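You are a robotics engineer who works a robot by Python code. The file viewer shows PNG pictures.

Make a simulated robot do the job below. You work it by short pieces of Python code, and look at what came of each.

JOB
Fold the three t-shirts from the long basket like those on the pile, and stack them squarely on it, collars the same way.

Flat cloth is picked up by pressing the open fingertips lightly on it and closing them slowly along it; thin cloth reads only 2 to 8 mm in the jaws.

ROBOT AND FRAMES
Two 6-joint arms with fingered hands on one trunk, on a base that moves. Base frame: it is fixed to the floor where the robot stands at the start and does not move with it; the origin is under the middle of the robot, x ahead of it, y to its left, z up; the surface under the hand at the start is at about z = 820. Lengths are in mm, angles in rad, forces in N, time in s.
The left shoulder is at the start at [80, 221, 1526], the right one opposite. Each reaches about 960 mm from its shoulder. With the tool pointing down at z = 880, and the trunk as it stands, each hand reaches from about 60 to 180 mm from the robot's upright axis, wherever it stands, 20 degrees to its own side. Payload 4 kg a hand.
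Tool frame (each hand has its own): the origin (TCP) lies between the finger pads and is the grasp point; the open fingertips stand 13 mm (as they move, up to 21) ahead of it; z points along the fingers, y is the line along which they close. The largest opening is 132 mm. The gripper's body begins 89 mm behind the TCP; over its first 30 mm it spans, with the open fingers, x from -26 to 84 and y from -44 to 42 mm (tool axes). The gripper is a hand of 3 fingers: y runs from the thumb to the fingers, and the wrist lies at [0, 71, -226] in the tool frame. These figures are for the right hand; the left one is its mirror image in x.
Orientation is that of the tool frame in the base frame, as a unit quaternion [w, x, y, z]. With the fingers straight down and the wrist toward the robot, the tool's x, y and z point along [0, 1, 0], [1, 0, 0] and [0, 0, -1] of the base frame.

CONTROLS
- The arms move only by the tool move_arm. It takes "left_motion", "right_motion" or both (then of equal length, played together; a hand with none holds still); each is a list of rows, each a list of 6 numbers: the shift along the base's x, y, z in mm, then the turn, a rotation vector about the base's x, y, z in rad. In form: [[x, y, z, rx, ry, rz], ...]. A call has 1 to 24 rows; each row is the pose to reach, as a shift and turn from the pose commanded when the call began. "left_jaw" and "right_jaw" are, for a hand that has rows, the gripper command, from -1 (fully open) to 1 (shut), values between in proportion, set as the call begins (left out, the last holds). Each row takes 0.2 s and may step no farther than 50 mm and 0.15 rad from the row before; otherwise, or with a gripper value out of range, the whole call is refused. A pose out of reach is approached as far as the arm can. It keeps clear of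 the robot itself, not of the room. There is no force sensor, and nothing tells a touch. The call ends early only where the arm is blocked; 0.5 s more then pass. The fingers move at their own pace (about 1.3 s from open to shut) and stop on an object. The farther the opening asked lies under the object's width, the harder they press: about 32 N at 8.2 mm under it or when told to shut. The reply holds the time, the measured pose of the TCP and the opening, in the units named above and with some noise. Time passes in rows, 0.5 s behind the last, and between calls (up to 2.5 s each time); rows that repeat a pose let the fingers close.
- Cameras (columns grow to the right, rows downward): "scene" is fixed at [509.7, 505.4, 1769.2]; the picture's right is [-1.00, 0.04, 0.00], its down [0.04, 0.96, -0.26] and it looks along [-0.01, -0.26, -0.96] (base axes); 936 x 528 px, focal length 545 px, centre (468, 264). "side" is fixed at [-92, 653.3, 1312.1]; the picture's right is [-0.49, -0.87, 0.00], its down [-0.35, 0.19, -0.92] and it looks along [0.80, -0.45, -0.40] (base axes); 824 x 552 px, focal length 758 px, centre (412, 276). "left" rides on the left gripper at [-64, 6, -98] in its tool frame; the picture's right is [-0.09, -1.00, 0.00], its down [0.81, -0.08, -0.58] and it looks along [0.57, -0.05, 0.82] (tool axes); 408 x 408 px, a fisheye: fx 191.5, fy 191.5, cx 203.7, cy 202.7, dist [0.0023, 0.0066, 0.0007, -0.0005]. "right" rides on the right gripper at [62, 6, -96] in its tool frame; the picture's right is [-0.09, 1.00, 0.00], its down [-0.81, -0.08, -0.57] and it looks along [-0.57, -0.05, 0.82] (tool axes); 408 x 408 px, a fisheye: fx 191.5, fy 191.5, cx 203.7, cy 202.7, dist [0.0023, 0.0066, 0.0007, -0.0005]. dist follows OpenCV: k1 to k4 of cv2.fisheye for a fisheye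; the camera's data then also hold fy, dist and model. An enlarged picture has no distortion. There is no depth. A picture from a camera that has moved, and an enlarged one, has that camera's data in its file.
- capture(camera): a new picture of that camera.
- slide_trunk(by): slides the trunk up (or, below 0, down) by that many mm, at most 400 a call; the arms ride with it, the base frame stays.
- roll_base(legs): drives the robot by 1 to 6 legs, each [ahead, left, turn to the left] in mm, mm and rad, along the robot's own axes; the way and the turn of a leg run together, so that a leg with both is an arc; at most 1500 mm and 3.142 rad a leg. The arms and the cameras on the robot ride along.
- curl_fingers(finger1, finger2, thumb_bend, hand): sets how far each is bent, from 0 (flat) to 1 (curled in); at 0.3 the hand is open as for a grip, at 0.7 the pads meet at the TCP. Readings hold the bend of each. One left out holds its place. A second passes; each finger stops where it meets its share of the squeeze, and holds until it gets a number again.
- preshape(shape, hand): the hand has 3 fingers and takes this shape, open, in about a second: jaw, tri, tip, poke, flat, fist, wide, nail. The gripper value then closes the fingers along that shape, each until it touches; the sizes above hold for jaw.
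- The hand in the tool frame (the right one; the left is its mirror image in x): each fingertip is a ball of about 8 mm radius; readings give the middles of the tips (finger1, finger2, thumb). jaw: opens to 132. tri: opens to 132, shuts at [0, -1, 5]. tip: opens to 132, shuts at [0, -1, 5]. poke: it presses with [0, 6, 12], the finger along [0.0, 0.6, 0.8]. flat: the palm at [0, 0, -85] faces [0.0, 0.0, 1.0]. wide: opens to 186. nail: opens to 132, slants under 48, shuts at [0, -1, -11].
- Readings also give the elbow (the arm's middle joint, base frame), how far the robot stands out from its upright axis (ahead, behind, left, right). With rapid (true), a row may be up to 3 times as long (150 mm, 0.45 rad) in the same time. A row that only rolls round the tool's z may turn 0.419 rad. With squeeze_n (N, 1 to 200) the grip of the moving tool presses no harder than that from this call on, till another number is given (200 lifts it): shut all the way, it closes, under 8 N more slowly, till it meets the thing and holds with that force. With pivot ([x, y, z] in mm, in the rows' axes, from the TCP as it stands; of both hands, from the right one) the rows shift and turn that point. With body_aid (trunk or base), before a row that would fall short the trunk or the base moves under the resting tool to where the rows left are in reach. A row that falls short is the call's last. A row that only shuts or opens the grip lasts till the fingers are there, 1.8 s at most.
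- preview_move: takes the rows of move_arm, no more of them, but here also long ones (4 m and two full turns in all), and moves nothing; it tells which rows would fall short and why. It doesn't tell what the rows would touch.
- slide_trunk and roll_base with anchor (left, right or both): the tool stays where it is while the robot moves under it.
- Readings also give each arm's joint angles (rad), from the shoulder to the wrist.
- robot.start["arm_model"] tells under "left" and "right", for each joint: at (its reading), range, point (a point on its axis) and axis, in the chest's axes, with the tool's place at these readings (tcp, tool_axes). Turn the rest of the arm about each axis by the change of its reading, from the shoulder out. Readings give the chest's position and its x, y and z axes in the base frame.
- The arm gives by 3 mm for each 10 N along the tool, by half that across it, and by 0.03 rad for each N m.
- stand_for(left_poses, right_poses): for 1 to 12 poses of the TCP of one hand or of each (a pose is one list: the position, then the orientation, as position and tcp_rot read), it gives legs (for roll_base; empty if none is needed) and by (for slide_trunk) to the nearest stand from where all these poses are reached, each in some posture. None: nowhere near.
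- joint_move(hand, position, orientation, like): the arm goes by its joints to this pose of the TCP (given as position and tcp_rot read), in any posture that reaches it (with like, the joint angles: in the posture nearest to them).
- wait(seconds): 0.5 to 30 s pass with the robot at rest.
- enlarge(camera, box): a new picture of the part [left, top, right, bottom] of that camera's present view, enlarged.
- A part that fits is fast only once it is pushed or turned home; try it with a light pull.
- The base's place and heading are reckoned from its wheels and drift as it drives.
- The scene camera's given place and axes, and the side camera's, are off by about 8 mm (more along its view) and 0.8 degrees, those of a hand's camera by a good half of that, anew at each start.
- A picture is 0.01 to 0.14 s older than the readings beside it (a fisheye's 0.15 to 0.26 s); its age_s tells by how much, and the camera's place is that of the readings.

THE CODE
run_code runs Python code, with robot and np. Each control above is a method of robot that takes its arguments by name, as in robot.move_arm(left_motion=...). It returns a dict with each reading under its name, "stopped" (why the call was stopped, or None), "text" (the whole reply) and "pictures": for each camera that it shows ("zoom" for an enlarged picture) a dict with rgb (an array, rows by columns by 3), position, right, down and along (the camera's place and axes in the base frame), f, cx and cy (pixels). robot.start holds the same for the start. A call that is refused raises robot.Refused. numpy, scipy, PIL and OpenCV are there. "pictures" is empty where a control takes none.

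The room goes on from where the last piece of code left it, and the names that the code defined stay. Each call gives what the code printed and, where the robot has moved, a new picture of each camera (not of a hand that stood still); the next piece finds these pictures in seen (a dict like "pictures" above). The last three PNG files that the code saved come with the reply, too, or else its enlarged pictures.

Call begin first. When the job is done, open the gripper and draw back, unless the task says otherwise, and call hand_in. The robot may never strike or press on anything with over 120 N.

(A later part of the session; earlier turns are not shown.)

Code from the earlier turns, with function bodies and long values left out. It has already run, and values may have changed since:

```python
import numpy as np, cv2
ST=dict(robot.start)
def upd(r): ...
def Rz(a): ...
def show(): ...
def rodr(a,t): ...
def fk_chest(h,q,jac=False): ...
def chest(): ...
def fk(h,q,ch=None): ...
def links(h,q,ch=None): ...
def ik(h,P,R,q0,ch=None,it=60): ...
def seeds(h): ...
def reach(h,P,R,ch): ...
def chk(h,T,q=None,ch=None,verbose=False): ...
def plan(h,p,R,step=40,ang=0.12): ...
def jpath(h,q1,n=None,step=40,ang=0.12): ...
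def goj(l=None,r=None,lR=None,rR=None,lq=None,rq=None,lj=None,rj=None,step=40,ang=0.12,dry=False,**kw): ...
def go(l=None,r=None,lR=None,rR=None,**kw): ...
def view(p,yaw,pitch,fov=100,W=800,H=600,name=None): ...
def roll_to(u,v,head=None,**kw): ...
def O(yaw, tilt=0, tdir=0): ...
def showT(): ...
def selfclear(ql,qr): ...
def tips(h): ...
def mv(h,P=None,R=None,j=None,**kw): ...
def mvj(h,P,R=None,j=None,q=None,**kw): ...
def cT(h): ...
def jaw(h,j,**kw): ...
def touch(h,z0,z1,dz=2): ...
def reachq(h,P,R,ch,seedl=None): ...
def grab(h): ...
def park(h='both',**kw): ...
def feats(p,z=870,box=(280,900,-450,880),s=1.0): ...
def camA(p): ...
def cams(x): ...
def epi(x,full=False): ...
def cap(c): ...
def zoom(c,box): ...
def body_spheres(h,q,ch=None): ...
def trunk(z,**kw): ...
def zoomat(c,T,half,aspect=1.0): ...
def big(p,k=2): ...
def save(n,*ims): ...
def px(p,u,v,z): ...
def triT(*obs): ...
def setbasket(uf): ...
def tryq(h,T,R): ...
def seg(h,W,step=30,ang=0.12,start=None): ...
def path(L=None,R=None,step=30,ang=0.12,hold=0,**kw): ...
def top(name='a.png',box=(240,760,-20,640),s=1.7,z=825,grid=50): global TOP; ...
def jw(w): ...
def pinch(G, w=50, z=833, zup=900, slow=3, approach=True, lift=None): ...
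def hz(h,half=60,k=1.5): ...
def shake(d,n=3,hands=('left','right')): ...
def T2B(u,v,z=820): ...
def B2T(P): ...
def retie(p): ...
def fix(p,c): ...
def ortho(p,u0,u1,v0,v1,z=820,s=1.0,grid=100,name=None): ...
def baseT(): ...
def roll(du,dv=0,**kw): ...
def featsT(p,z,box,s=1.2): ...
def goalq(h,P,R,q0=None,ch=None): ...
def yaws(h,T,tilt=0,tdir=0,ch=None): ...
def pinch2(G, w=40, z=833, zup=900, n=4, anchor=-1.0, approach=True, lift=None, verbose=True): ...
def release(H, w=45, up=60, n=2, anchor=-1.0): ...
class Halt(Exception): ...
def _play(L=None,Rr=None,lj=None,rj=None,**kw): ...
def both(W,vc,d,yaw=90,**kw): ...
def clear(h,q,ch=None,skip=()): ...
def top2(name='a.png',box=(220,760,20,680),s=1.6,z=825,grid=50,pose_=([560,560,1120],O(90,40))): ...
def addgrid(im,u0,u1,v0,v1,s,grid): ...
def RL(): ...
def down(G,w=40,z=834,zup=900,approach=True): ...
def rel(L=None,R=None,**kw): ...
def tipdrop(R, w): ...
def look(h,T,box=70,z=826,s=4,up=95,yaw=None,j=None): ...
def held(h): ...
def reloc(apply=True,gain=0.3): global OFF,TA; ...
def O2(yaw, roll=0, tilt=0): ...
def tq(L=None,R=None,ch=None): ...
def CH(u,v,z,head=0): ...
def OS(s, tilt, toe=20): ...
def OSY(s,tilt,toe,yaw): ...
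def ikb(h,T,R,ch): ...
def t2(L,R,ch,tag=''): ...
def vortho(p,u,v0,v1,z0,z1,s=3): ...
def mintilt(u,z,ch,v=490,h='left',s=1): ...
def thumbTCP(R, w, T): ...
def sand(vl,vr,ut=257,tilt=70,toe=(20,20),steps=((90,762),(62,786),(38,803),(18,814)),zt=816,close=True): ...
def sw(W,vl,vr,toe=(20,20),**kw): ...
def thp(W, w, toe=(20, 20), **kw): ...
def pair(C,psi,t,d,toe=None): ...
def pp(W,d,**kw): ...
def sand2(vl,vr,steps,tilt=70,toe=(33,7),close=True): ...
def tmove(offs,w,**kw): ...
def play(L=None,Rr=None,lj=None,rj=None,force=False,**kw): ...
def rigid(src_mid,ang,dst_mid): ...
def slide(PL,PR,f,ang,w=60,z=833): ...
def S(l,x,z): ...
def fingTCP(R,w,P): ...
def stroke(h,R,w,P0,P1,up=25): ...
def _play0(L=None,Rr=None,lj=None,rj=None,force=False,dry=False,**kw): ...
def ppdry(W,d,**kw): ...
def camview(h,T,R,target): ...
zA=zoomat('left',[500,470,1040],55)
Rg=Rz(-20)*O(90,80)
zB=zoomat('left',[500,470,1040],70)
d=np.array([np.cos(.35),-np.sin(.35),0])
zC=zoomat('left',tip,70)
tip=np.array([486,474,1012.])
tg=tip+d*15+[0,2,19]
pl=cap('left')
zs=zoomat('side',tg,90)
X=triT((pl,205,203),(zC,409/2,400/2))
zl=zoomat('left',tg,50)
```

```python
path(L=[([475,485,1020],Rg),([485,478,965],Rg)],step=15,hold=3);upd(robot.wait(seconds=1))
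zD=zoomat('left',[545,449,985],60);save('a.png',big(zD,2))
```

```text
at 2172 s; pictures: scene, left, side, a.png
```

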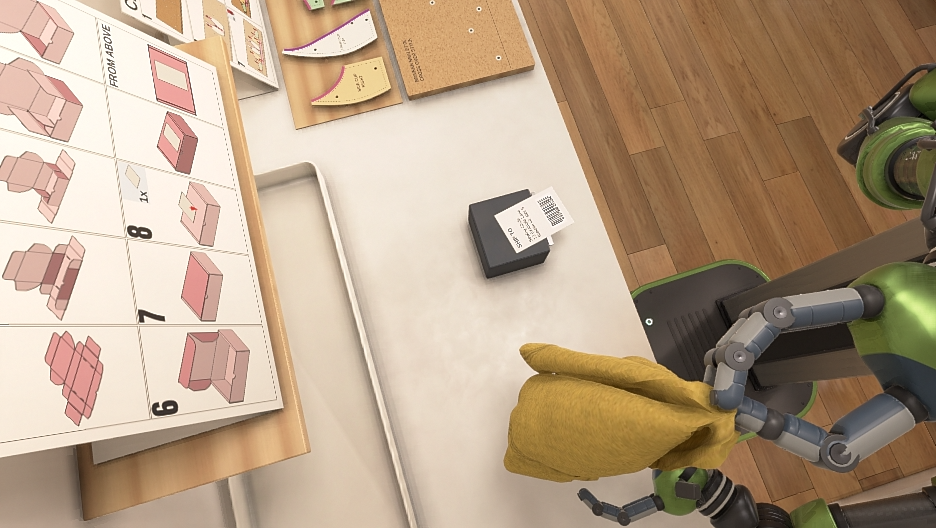

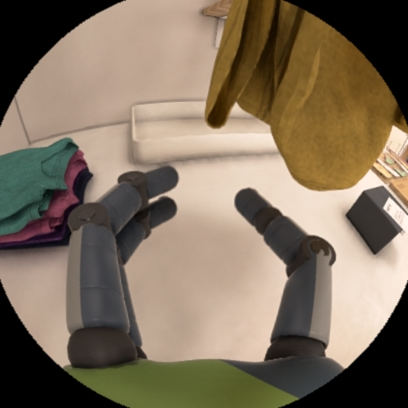

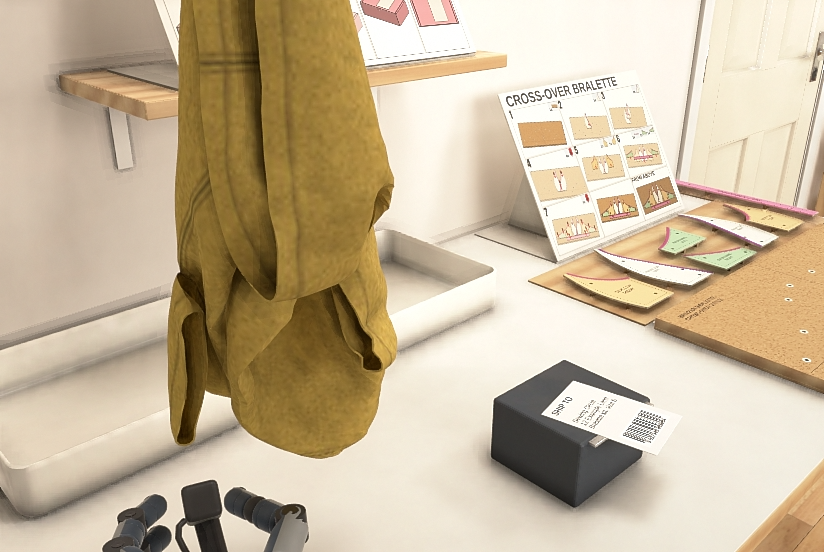

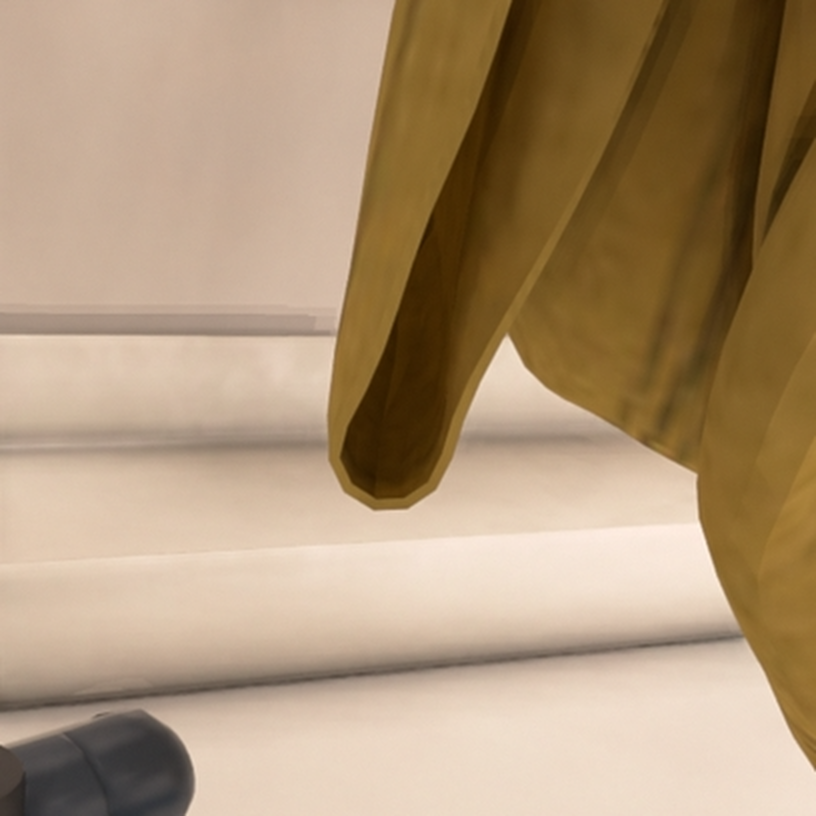

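```python
X=triT((zl,420/2,510/2),(zD,390/2,508/2));print(X, triT((zC,409/2,400/2),(zD,390/2,508/2)))
tip=X[0];tg=tip+d*17+[0,1,19];tq((tg,Rg))
path(L=[(tg-d*35+[0,2,-4],Rg),(tg,Rg)],step=10,hold=3)
save('a.png',big(cap('left'),2));save('b.png',zoomat('side',tg,90)['rgb'])
```

```text
(array([524.9, 457.5, 991.3]), array([0.6, 0.6])) (array([519.1, 460.8, 994.1]), array([0.1, 0.1]))
  left [ 540.87  452.67 1010.3 ] e0.000 m1.04 [-0.07, 0.12, 0.0, 1.07, 1.67, -0.97, -0.26] (143, 'box', 'table') self
at 2175 s; pictures: scene, left, side, a.png, b.png
```

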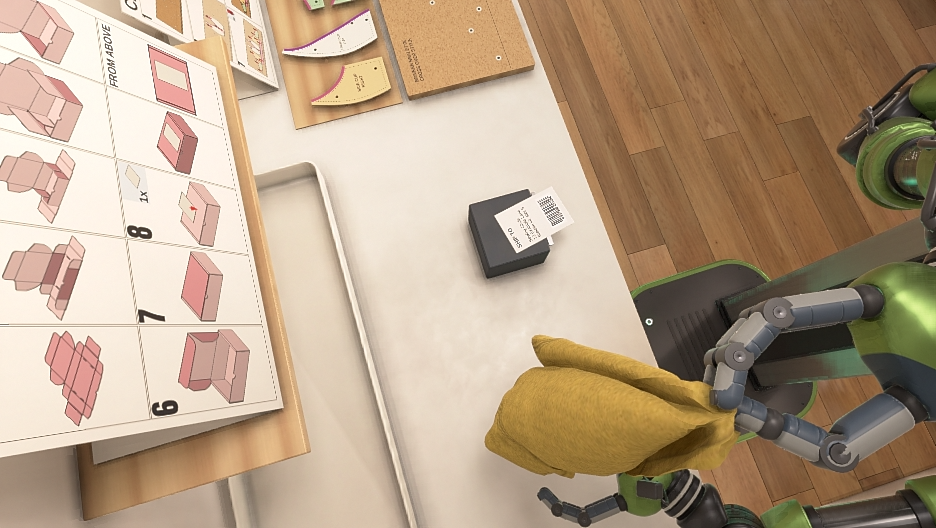

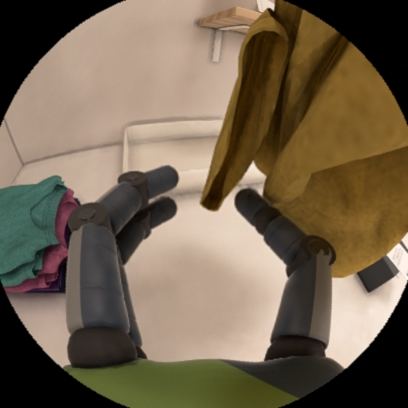

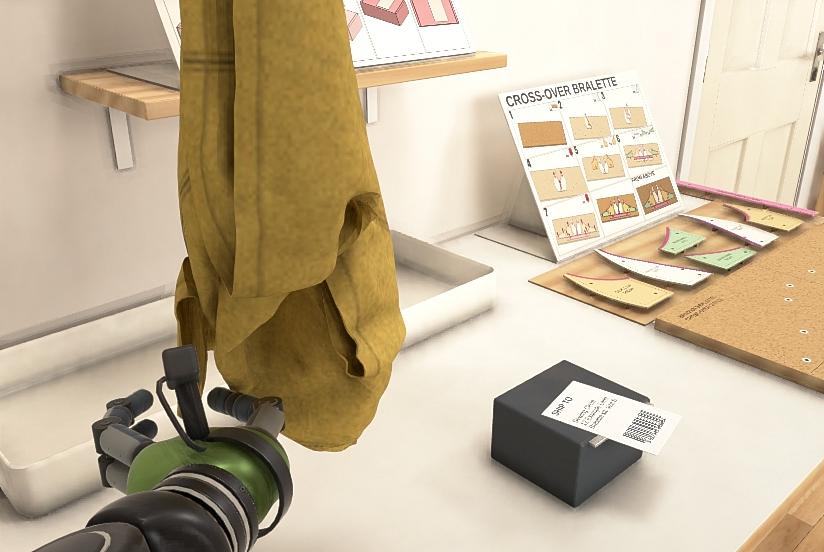

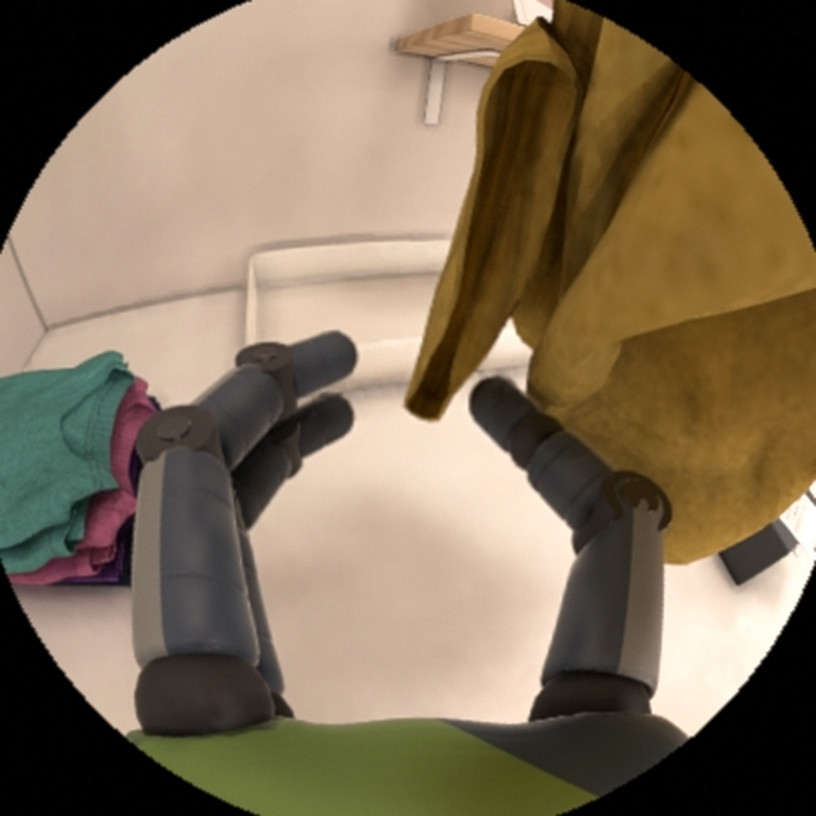

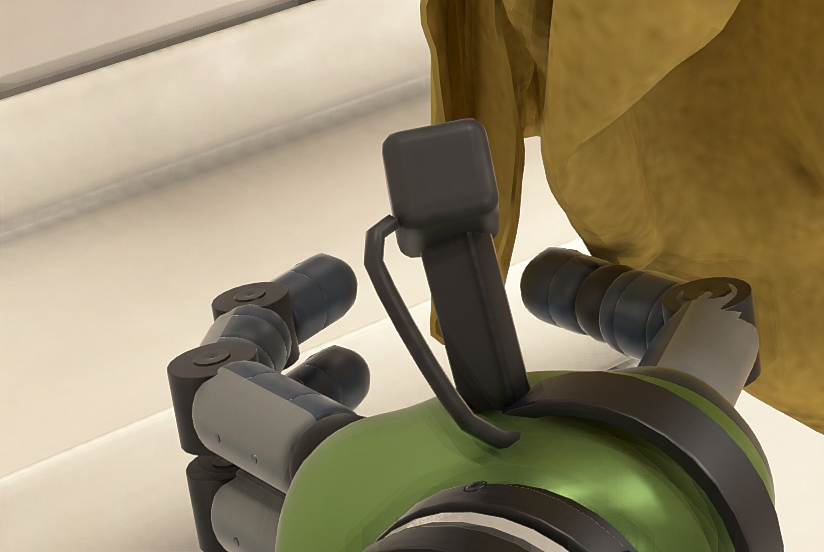

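```python
path(L=[(tg+d*6+[0,-2,12],Rg)],step=8,hold=1,lj=jw(26))
save('b.png',big(cap('left'),2))
jaw('left',0.85);jaw('left',1);upd(robot.wait(seconds=0.6));print(held('left'),ST['left_fingertips'])
save('a.png',big(cap('left'),2))
```

```text
9.6 [[-12.1, 3.6, 3.4], [12.0, 5.1, 2.8], [0.8, -4.5, 0.7]]
at 2180 s; pictures: scene, left, side, b.png, a.png
```

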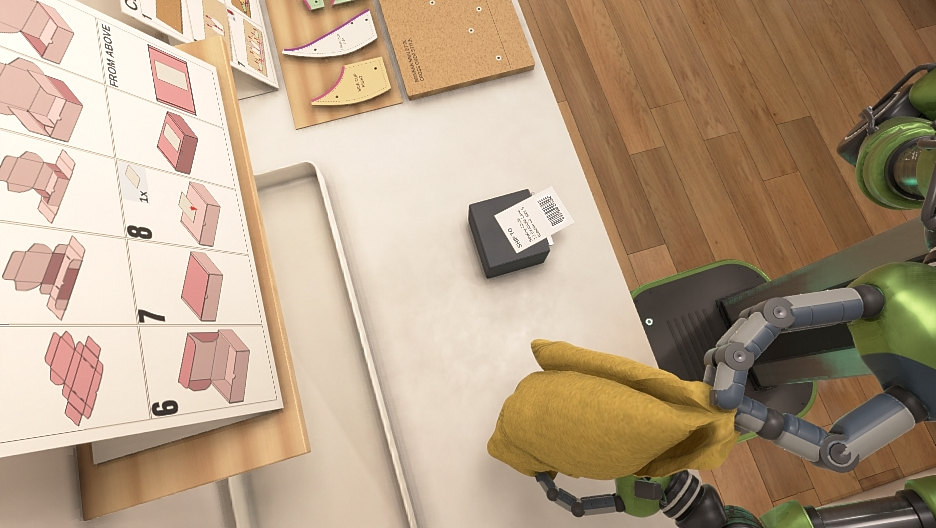

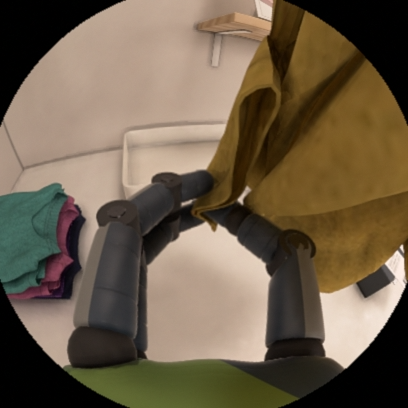

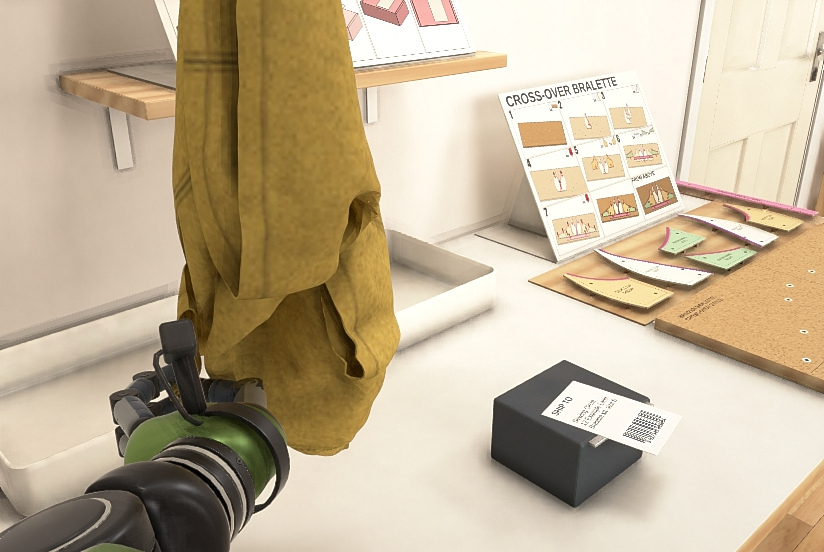

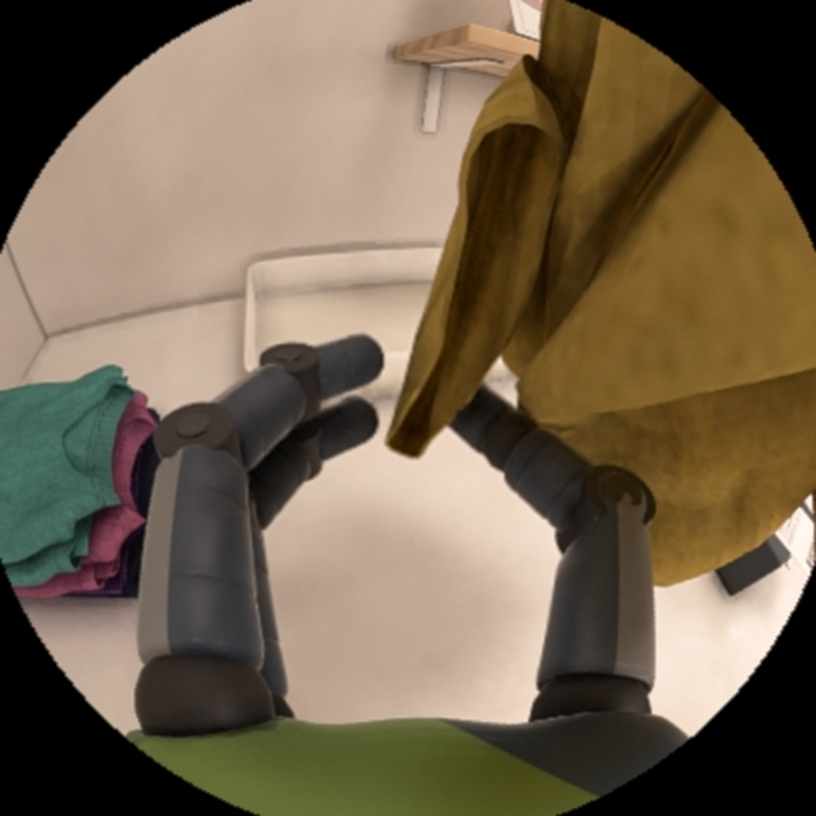

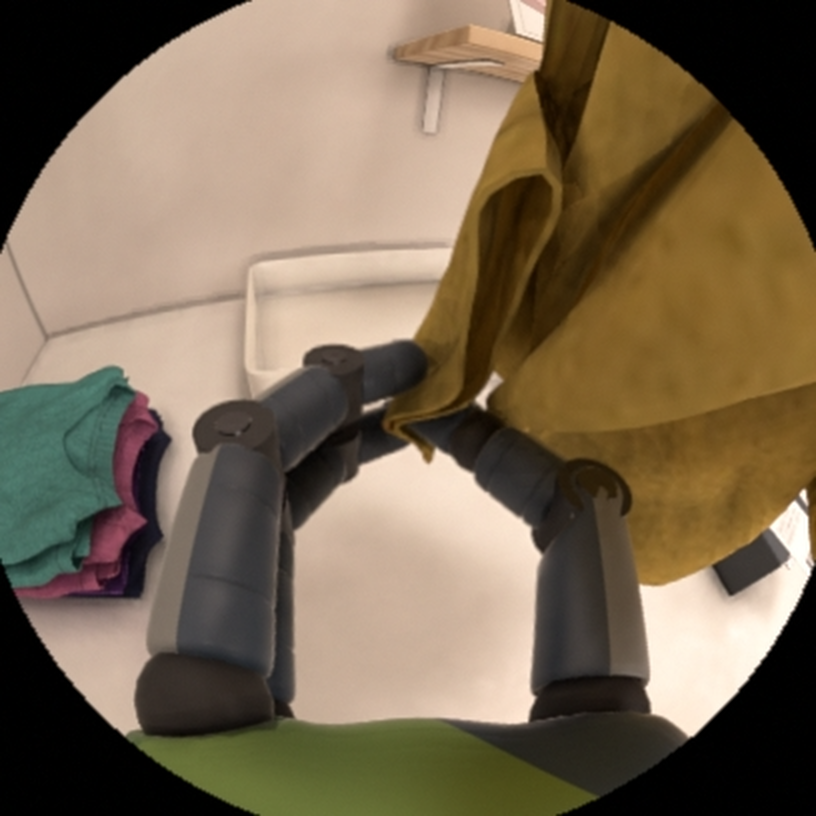

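```python
path(L=[([520,540,1100],Rz(-20)*O(90,72)),([490,570,1250],Rz(-15)*O(90,72)),([480,520,1400],Rz(-10)*O(90,79))],R=[([480,370,1380],O(-90,78)),([490,320,1250],Rz(15)*O(-90,66)),([490,370,1080],Rz(25)*O(-90,50))],step=22,hold=2)
print(held('left'),held('right'))
jaw('right',jw(70))
path(R=[([440,290,1090],Rz(25)*O(-90,52)),([380,230,1080],Rz(25)*O(-90,60))],step=25)
mv('left',[480,480,1450],O(90,83),step=22,hold=2)
shake([0,0,-40],2,hands=('left',));upd(robot.wait(seconds=2));showT();print(held('left'))
mvj('right',[310,300,1000],Rz(28)*O(-90,76),j=jw(50));upd(robot.wait(seconds=0.7))
zA=zoomat('right',[480,480,1000],90);save('a.png',big(zA,2))
```

```text
9.6 6.9
left T [480.2, 479.9, 1451.4] w 4.3 j [-0.26, 0.1, 0.0, 2.48, 0.47, -1.16, 1.4]
right T [377.8, 231.4, 1082.5] w 70.1 j [0.36, -0.28, 0.0, 1.92, 1.18, -1.6, 0.42]
baseT [-106.9  406.6] 0.213 chestz 1579.7 t 2198.0
8.8
at 2200 s; pictures: scene, right, left, side, a.png
```

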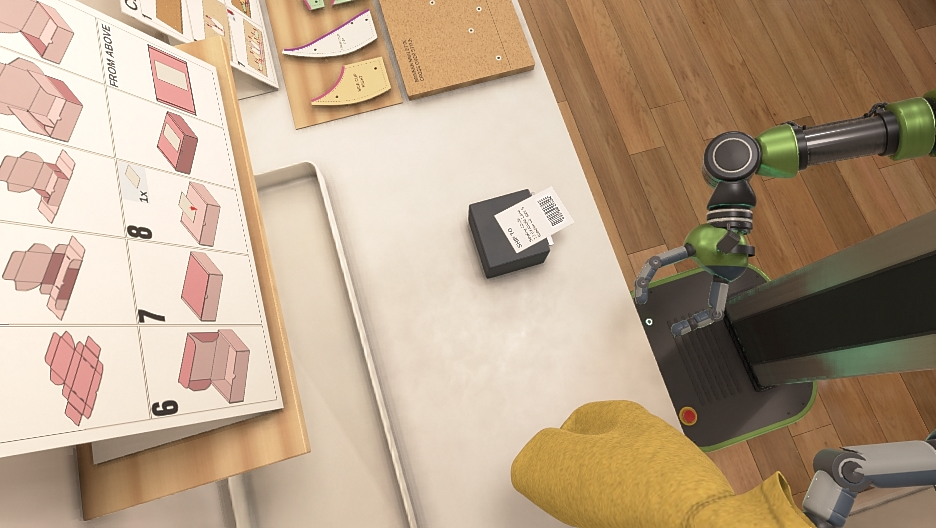

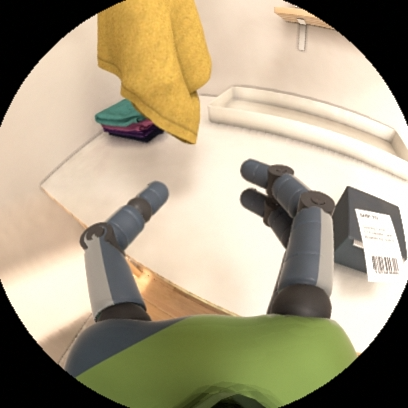

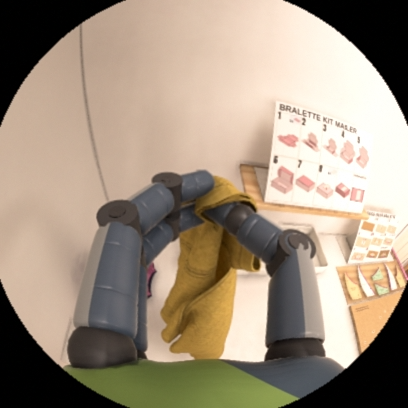

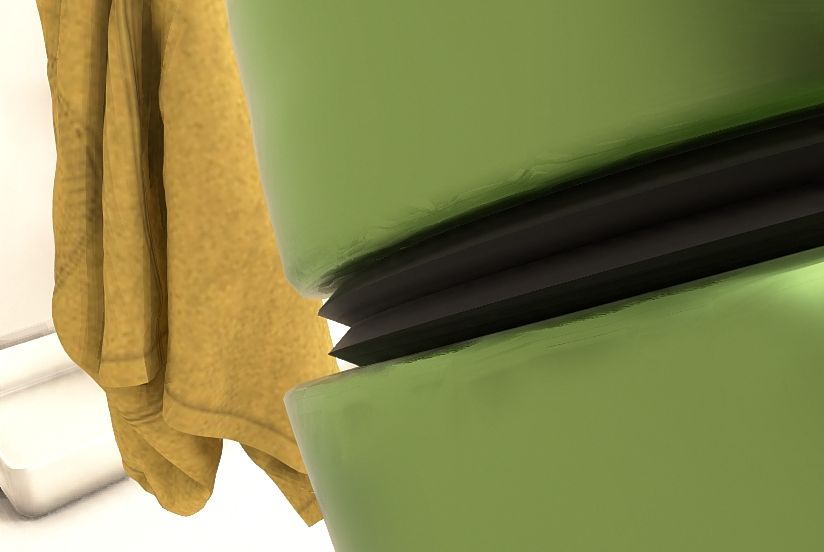

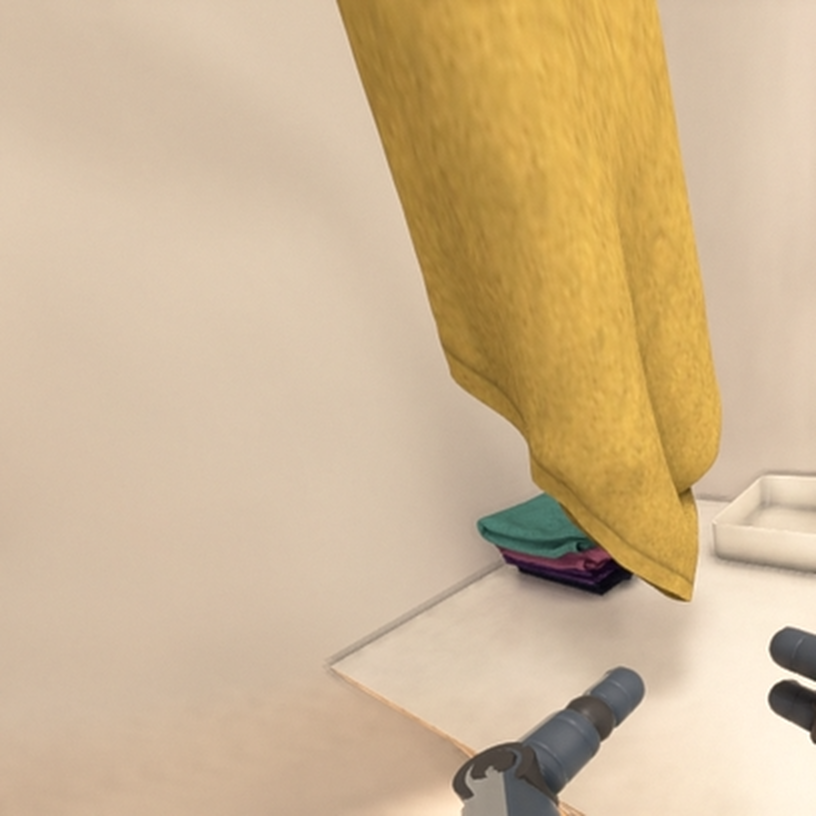

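```python
for a in(-45,-60,-75): tq(([470,450,1450],Rz(a)*O(90,83)))
for a in(35,50,65): tq(None,([440,300,960],Rz(a)*O(-90,75)))
mv('left',[470,450,1450],Rz(-60)*O(90,83),step=20,ang=0.06);upd(robot.wait(seconds=2.5))
mvj('right',[400,300,965],Rz(40)*O(-90,76));upd(robot.wait(seconds=0.7));showT()
zA=zoomat('right',[480,450,970],80);save('a.png',big(zA,2));save('b.png',zoomat('scene',[480,450,960],80)['rgb'])
```

```text
left [470, 450, 1450] e0.000 m0.37 [0.09, 0.3, 0.0, 2.16, 1.51, -1.64, 0.97] (186, 'wrist', 'lwall') self 
  left [470, 450, 1450] e0.000 m0.17 [0.13, 0.42, 0.0, 1.96, 1.72, -1.84, 0.9] (165, 'wrist', 'lwall') self 
  left [470, 450, 1450] e0.045 m0.00 [0.12, 0.55, 0.0, 1.73, 1.88, -2.01, 0.84] (159, 'wrist', 'lwall') self 
  right [440, 300, 960] e0.000 m0.56 [0.19, 0.04, 0.0, 1.06, 1.41, -1.44, -0.28] (37, 'box', 'printer') self 
  right [440, 300, 960] e0.000 m0.31 [0.24, 0.23, 0.0, 0.81, 1.26, -1.69, -0.4] (23, 'box', 'printer') self 
  right [440, 300, 960] e0.017 m0.20 [0.24, 0.54, 0.0, 0.3, 1.05, -1.81, -0.67] (24, 'box', 'printer') self 
left T [469.6, 449.2, 1450.3] w 3.9 j [0.13, 0.42, 0.0, 1.99, 1.72, -1.83, 0.92]
right T [398.7, 300.7, 968.9] w 49.9 j [0.25, -0.04, 0.0, 1.18, 1.36, -1.58, -0.3]
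baseT [-106.8  406.7] 0.213 chestz 1580.1 t 2209.0
at 2210 s; pictures: scene, right, left, side, a.png, b.png
```

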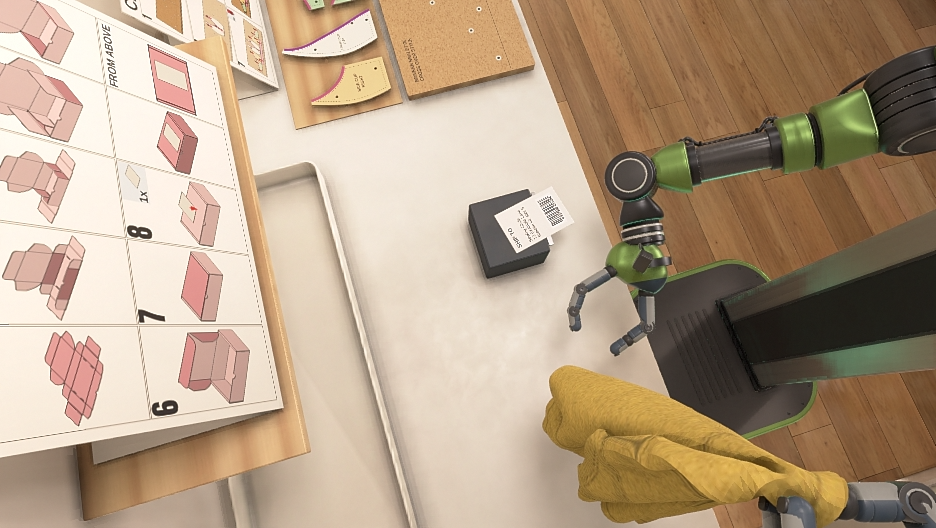

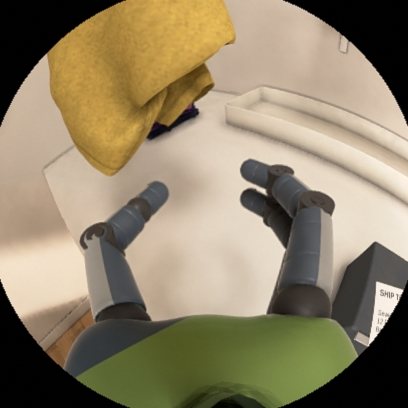

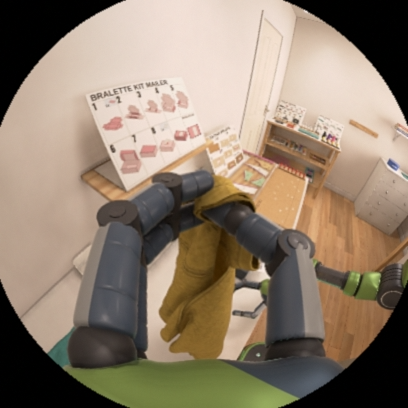

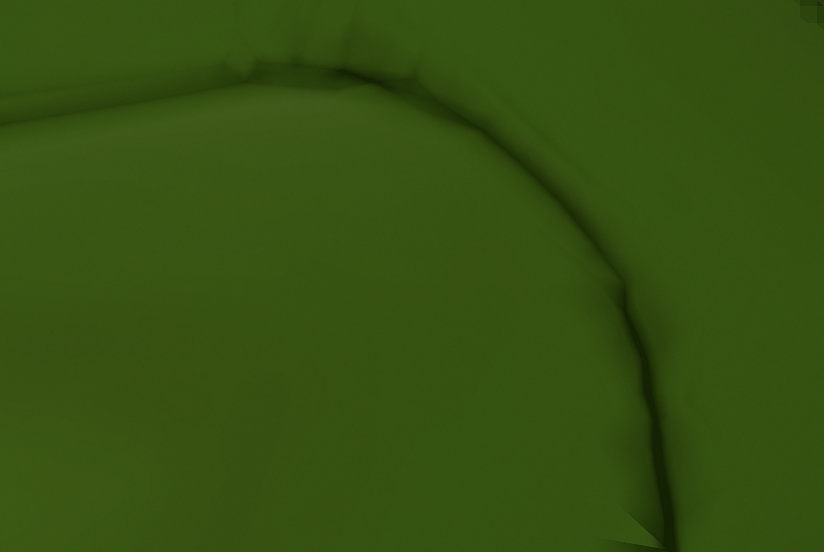

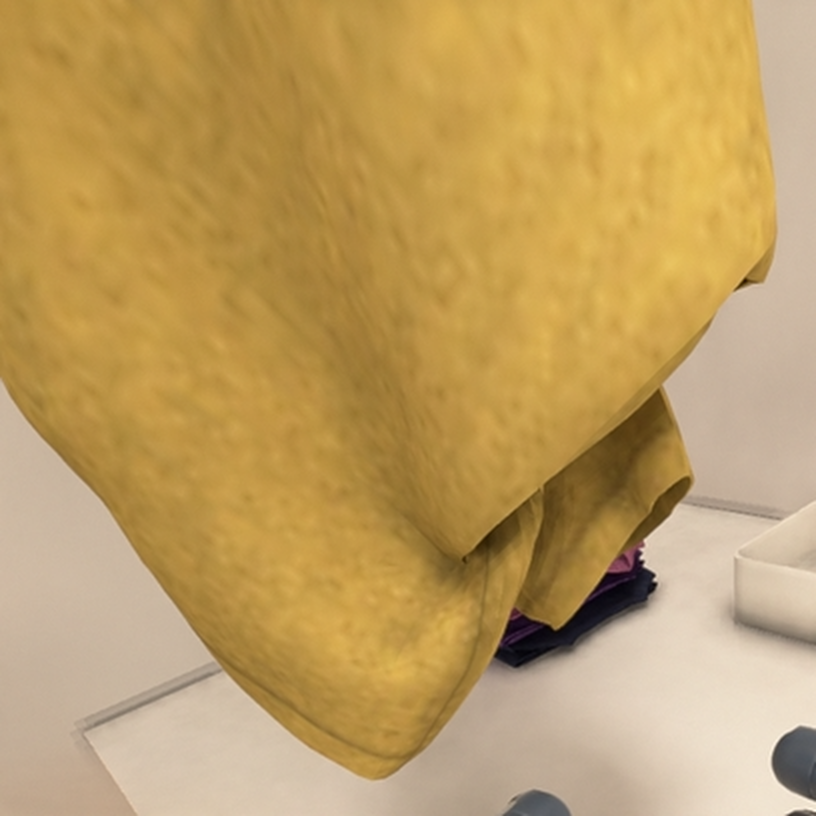

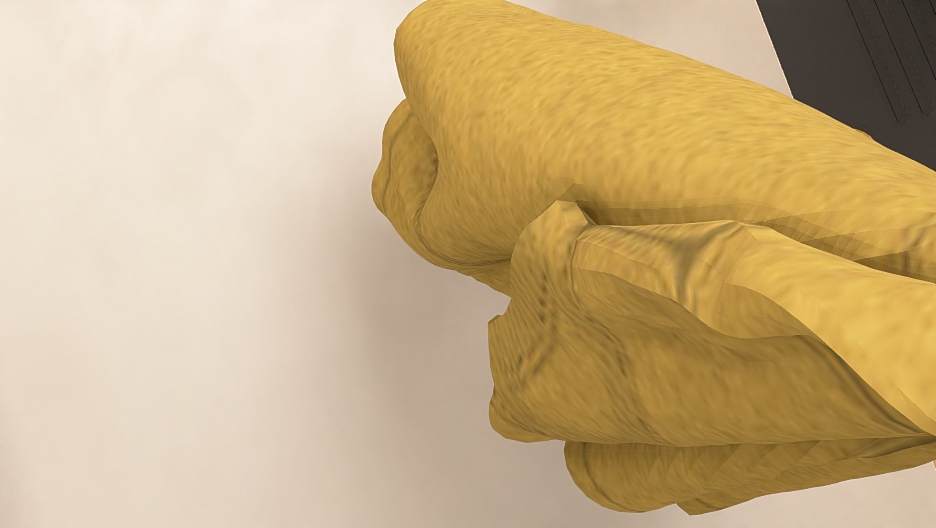

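```python
Rg=Rz(50)*O(-90,72)
mv('right',[500,330,945],Rg,step=20,hold=3);upd(robot.wait(seconds=0.7));showT()
zB=zoomat('right',[500,470,950],80);save('a.png',big(zB,2))
```

```text
row 2 [397.68 413.95 945.  ] [0.13, 0.54, 0.0, 0.28, 1.28, -1.53, -0.56] e0.012 m0.25
Traceback (most recent call last):
  File "code279", line 2, in <module>
    mv('right',[500,330,945],Rg,step=20,hold=3);upd(robot.wait(seconds=0.7));showT()
    ~~^^^^^^^^^^^^^^^^^^^^^^^^^^^^^^^^^^^^^^^^^
  File "code19", line 7, in mv
    return go(l=P,lR=R,lj=j,**kw) if h=='left' else go(r=P,rR=R,rj=j,**kw)
                                                    ~~^^^^^^^^^^^^^^^^^^^^
  File "code7", line 21, in go
    if not ok: raise Exception(h+' path infeasible')
               ^^^^^^^^^^^^^^^^^^^^^^^^^^^^^^^^^^^^^
Exception: right path infeasible
at 2210 s; pictures: none, as the robot has not moved
```

```python
for b in[(-40,400,1580),(0,400,1580),(-20,350,1580),(0,450,1580),(-20,400,1550)]:
    print(b);c=CH(*b)
    tq(([470,450,1450],Rz(-60)*O(90,83)),([500,330,945],Rz(50)*O(-90,72)),c)
    tq(None,([530,450,945],Rz(50)*O(-90,72)),c)
```

```text
(-40, 400, 1580)
  left [470, 450, 1450] e0.000 m0.16 [0.15, 0.3, 0.0, 2.17, 1.78, -1.85, 0.99] (165, 'wrist', 'lwall')  right [500, 330, 945] e0.000 m0.41 [0.15, 0.19, 0.0, 0.85, 1.27, -1.6, -0.35] (35, 'box', 'printer') self (322, 'elbow', 'elbow')
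  right [530, 450, 945] e0.000 m0.63 [-0.15, 0.31, 0.0, 0.67, 1.44, -1.34, -0.35] (68, 'wrist', 'printer') self 
(0, 400, 1580)
  left [470, 450, 1450] e0.000 m0.16 [0.17, 0.22, 0.0, 2.3, 1.8, -1.85, 1.04] (165, 'wrist', 'lwall')  right [500, 330, 945] e0.000 m0.38 [0.17, 0.06, 0.0, 1.02, 1.27, -1.62, -0.31] (35, 'box', 'printer') self (315, 'elbow', 'elbow')
  right [530, 450, 945] e0.000 m0.67 [-0.17, 0.16, 0.0, 0.89, 1.43, -1.33, -0.27] (68, 'wrist', 'printer') self 
(-20, 350, 1580)
  left [470, 450, 1450] e0.001 m0.08 [0.29, 0.28, 0.0, 2.2, 1.9, -1.93, 1.02] (164, 'wrist', 'lwall')  right [500, 330, 945] e0.000 m0.51 [0.02, 0.11, 0.0, 0.96, 1.34, -1.5, -0.29] (35, 'box', 'printer') self (327, 'elbow', 'elbow')
  right [530, 450, 945] e0.000 m0.70 [-0.28, 0.27, 0.0, 0.73, 1.5, -1.23, -0.32] (68, 'wrist', 'printer') self 
(0, 450, 1580)
  left [470, 450, 1450] e0.000 m0.24 [0.03, 0.21, 0.0, 2.31, 1.69, -1.77, 1.03] (159, 'elbow', 'lwall')  right [500, 330, 945] e0.001 m0.27 [0.31, 0.1, 0.0, 0.98, 1.2, -1.74, -0.36] (35, 'box', 'printer') self (309, 'elbow', 'elbow')
  right [530, 450, 945] e0.000 m0.56 [-0.03, 0.14, 0.0, 0.92, 1.36, -1.45, -0.29] (68, 'wrist', 'printer') self 
(-20, 400, 1550)
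  left [470, 450, 1450] e0.000 m0.18 [0.16, 0.32, 0.0, 2.26, 1.81, -1.83, 1.11] (165, 'wrist', 'lwall')  right [500, 330, 945] e0.000 m0.36 [0.16, 0.07, 0.0, 1.12, 1.28, -1.65, -0.21] (35, 'box', 'printer') self (326, 'elbow', 'elbow')
  right [530, 450, 945] e0.000 m0.65 [-0.16, 0.16, 0.0, 1.0, 1.4, -1.36, -0.17] (68, 'wrist', 'printer') self
at 2210 s; pictures: none, as the robot has not moved
```

```python
roll(100,0,anchor='both');showT()
mv('right',[500,330,945],Rg,step=20,hold=3);upd(robot.wait(seconds=1.5))
zB=zoomat('right',[500,470,950],80)
mv('right',[510,345,895],Rg,step=20,hold=3);upd(robot.wait(seconds=0.7))
zC=zoomat('right',[500,470,950],80)
save('a.png',np.hstack([big(zB,2),big(zC,2)]));showT()
```

```text
left T [466.4, 449.7, 1452.0] w 3.9 j [0.16, 0.22, 0.0, 2.32, 1.79, -1.83, 1.05]
right T [396.2, 301.6, 968.3] w 49.9 j [0.36, -0.29, 0.0, 1.4, 1.31, -1.67, -0.34]
baseT [ -9.2 409.8] 0.211 chestz 1580.0 t 2212.6
clearance (-8, 'wrist', 'printer', 'right', 2) self (316, 'elbow', 'elbow', 0) margin 0.41
Traceback (most recent call last):
  File "code7", line 22, in go
    return _go(l,r,lR,rR,**kw)
  File "code3", line 53, in go
    return play(interp(*T['left'],n) if 'left' in T else None, interp(*T['right'],n) if 'right' in T else None,lj,rj,**kw)
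  File "code137", line 13, in play
    return _play0(L,Rr,lj,rj,force=force,**kw)
  File "code217", line 23, in _play0
    if (w[0]<0 or sw_[0]<-15 or (w[2]=='printer' and w[0]<12)) and not force: raise Exception('collision')
                                                                              ^^^^^^^^^^^^^^^^^^^^^^^^^^^^
Exception: collision
at 2216 s; pictures: scene, right, side, 3002_zoom.png
```

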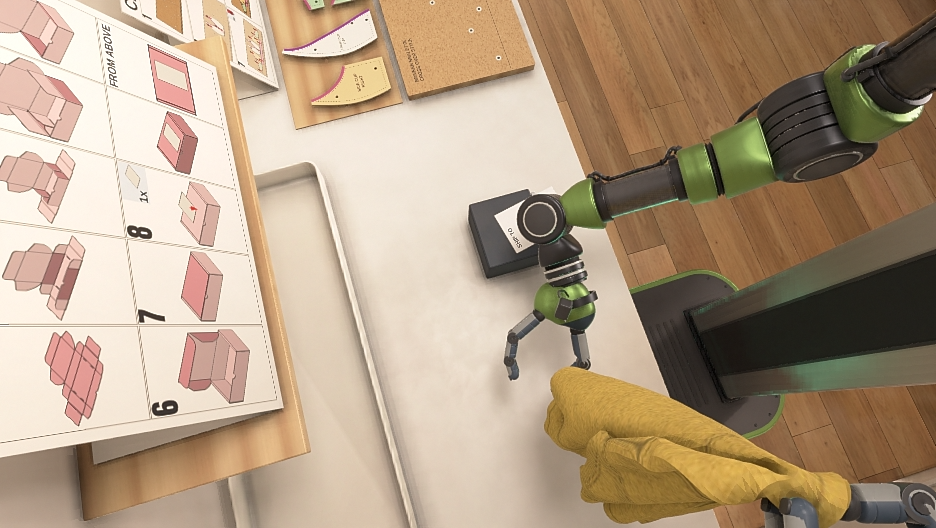

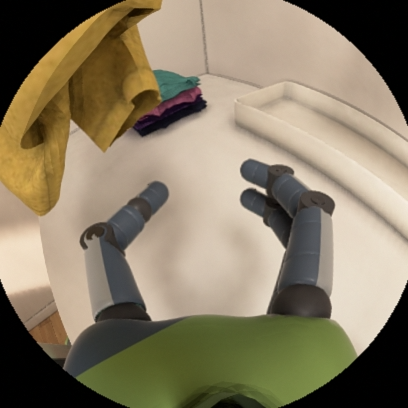

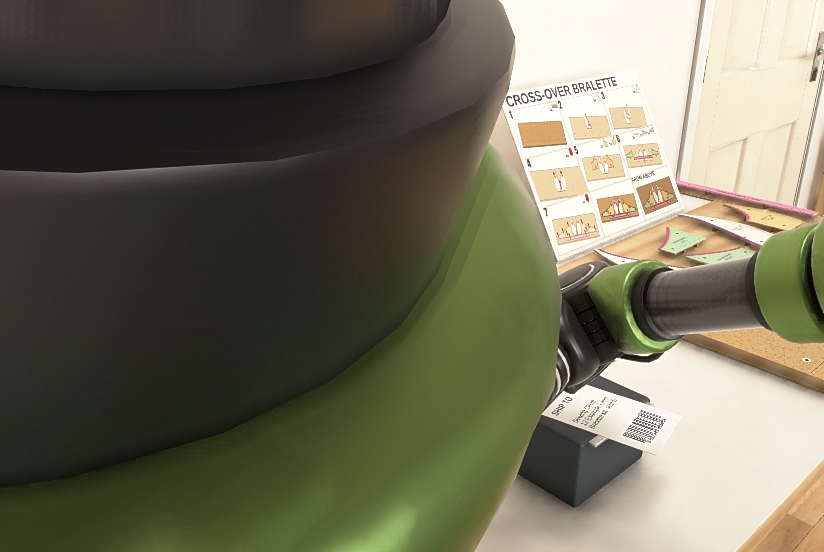

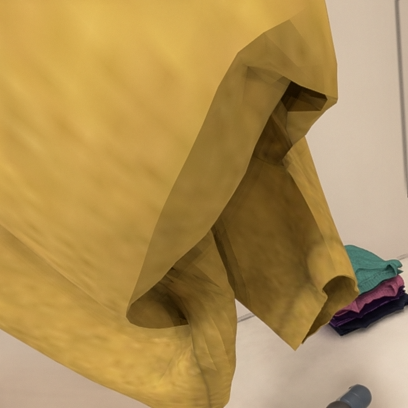

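```python
Rg2=Rz(62)*O(-90,72);tq(None,([555,400,940],Rg2))
mv('right',[555,400,940],Rg2,step=20,hold=3);upd(robot.wait(seconds=1))
zC=zoomat('right',[510,490,970],85)
save('a.png',np.hstack([big(zB,2),big(zC,2)]));showT()
save('b.png',zoomat('scene',[500,470,1000],60)['rgb'])
```

```text
right [555, 400, 940] e0.021 m0.30 [0.0, 0.51, 0.0, 0.34, 1.22, -1.59, -0.55] (44, 'wrist', 'printer') self 
 row 2 [435.86 494.37 940.  ] [0.0, 0.62, 0.0, 0.11, 1.22, -1.55, -0.66] e0.022 m0.07
Traceback (most recent call last):
  File "code282", line 2, in <module>
    mv('right',[555,400,940],Rg2,step=20,hold=3);upd(robot.wait(seconds=1))
    ~~^^^^^^^^^^^^^^^^^^^^^^^^^^^^^^^^^^^^^^^^^^
  File "code19", line 7, in mv
    return go(l=P,lR=R,lj=j,**kw) if h=='left' else go(r=P,rR=R,rj=j,**kw)
                                                    ~~^^^^^^^^^^^^^^^^^^^^
  File "code7", line 21, in go
    if not ok: raise Exception(h+' path infeasible')
               ^^^^^^^^^^^^^^^^^^^^^^^^^^^^^^^^^^^^^
Exception: right path infeasible
at 2216 s; pictures: none, as the robot has not moved
```

```python
tq(None,([535,395,935],Rg))
mv('right',[535,395,935],Rg,step=20,hold=3);upd(robot.wait(seconds=1))
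zC=zoomat('right',[500,490,970],85)
save('a.png',np.hstack([big(zB,2),big(zC,2)]));showT()
save('b.png',zoomat('scene',[500,470,1000],60)['rgb'])
```

```text
right [535, 395, 935] e0.000 m0.55 [-0.01, 0.22, 0.0, 0.78, 1.36, -1.46, -0.36] (35, 'wrist', 'printer') self 
left T [468.4, 450.6, 1450.6] w 3.9 j [0.16, 0.22, 0.0, 2.32, 1.79, -1.83, 1.05]
right T [535.6, 393.7, 932.9] w 49.9 j [-0.01, 0.2, 0.0, 0.8, 1.36, -1.46, -0.35]
baseT [ -9.2 409.8] 0.211 chestz 1578.9 t 2218.6
at 2219 s; pictures: scene, right, side, a.png, b.png
```

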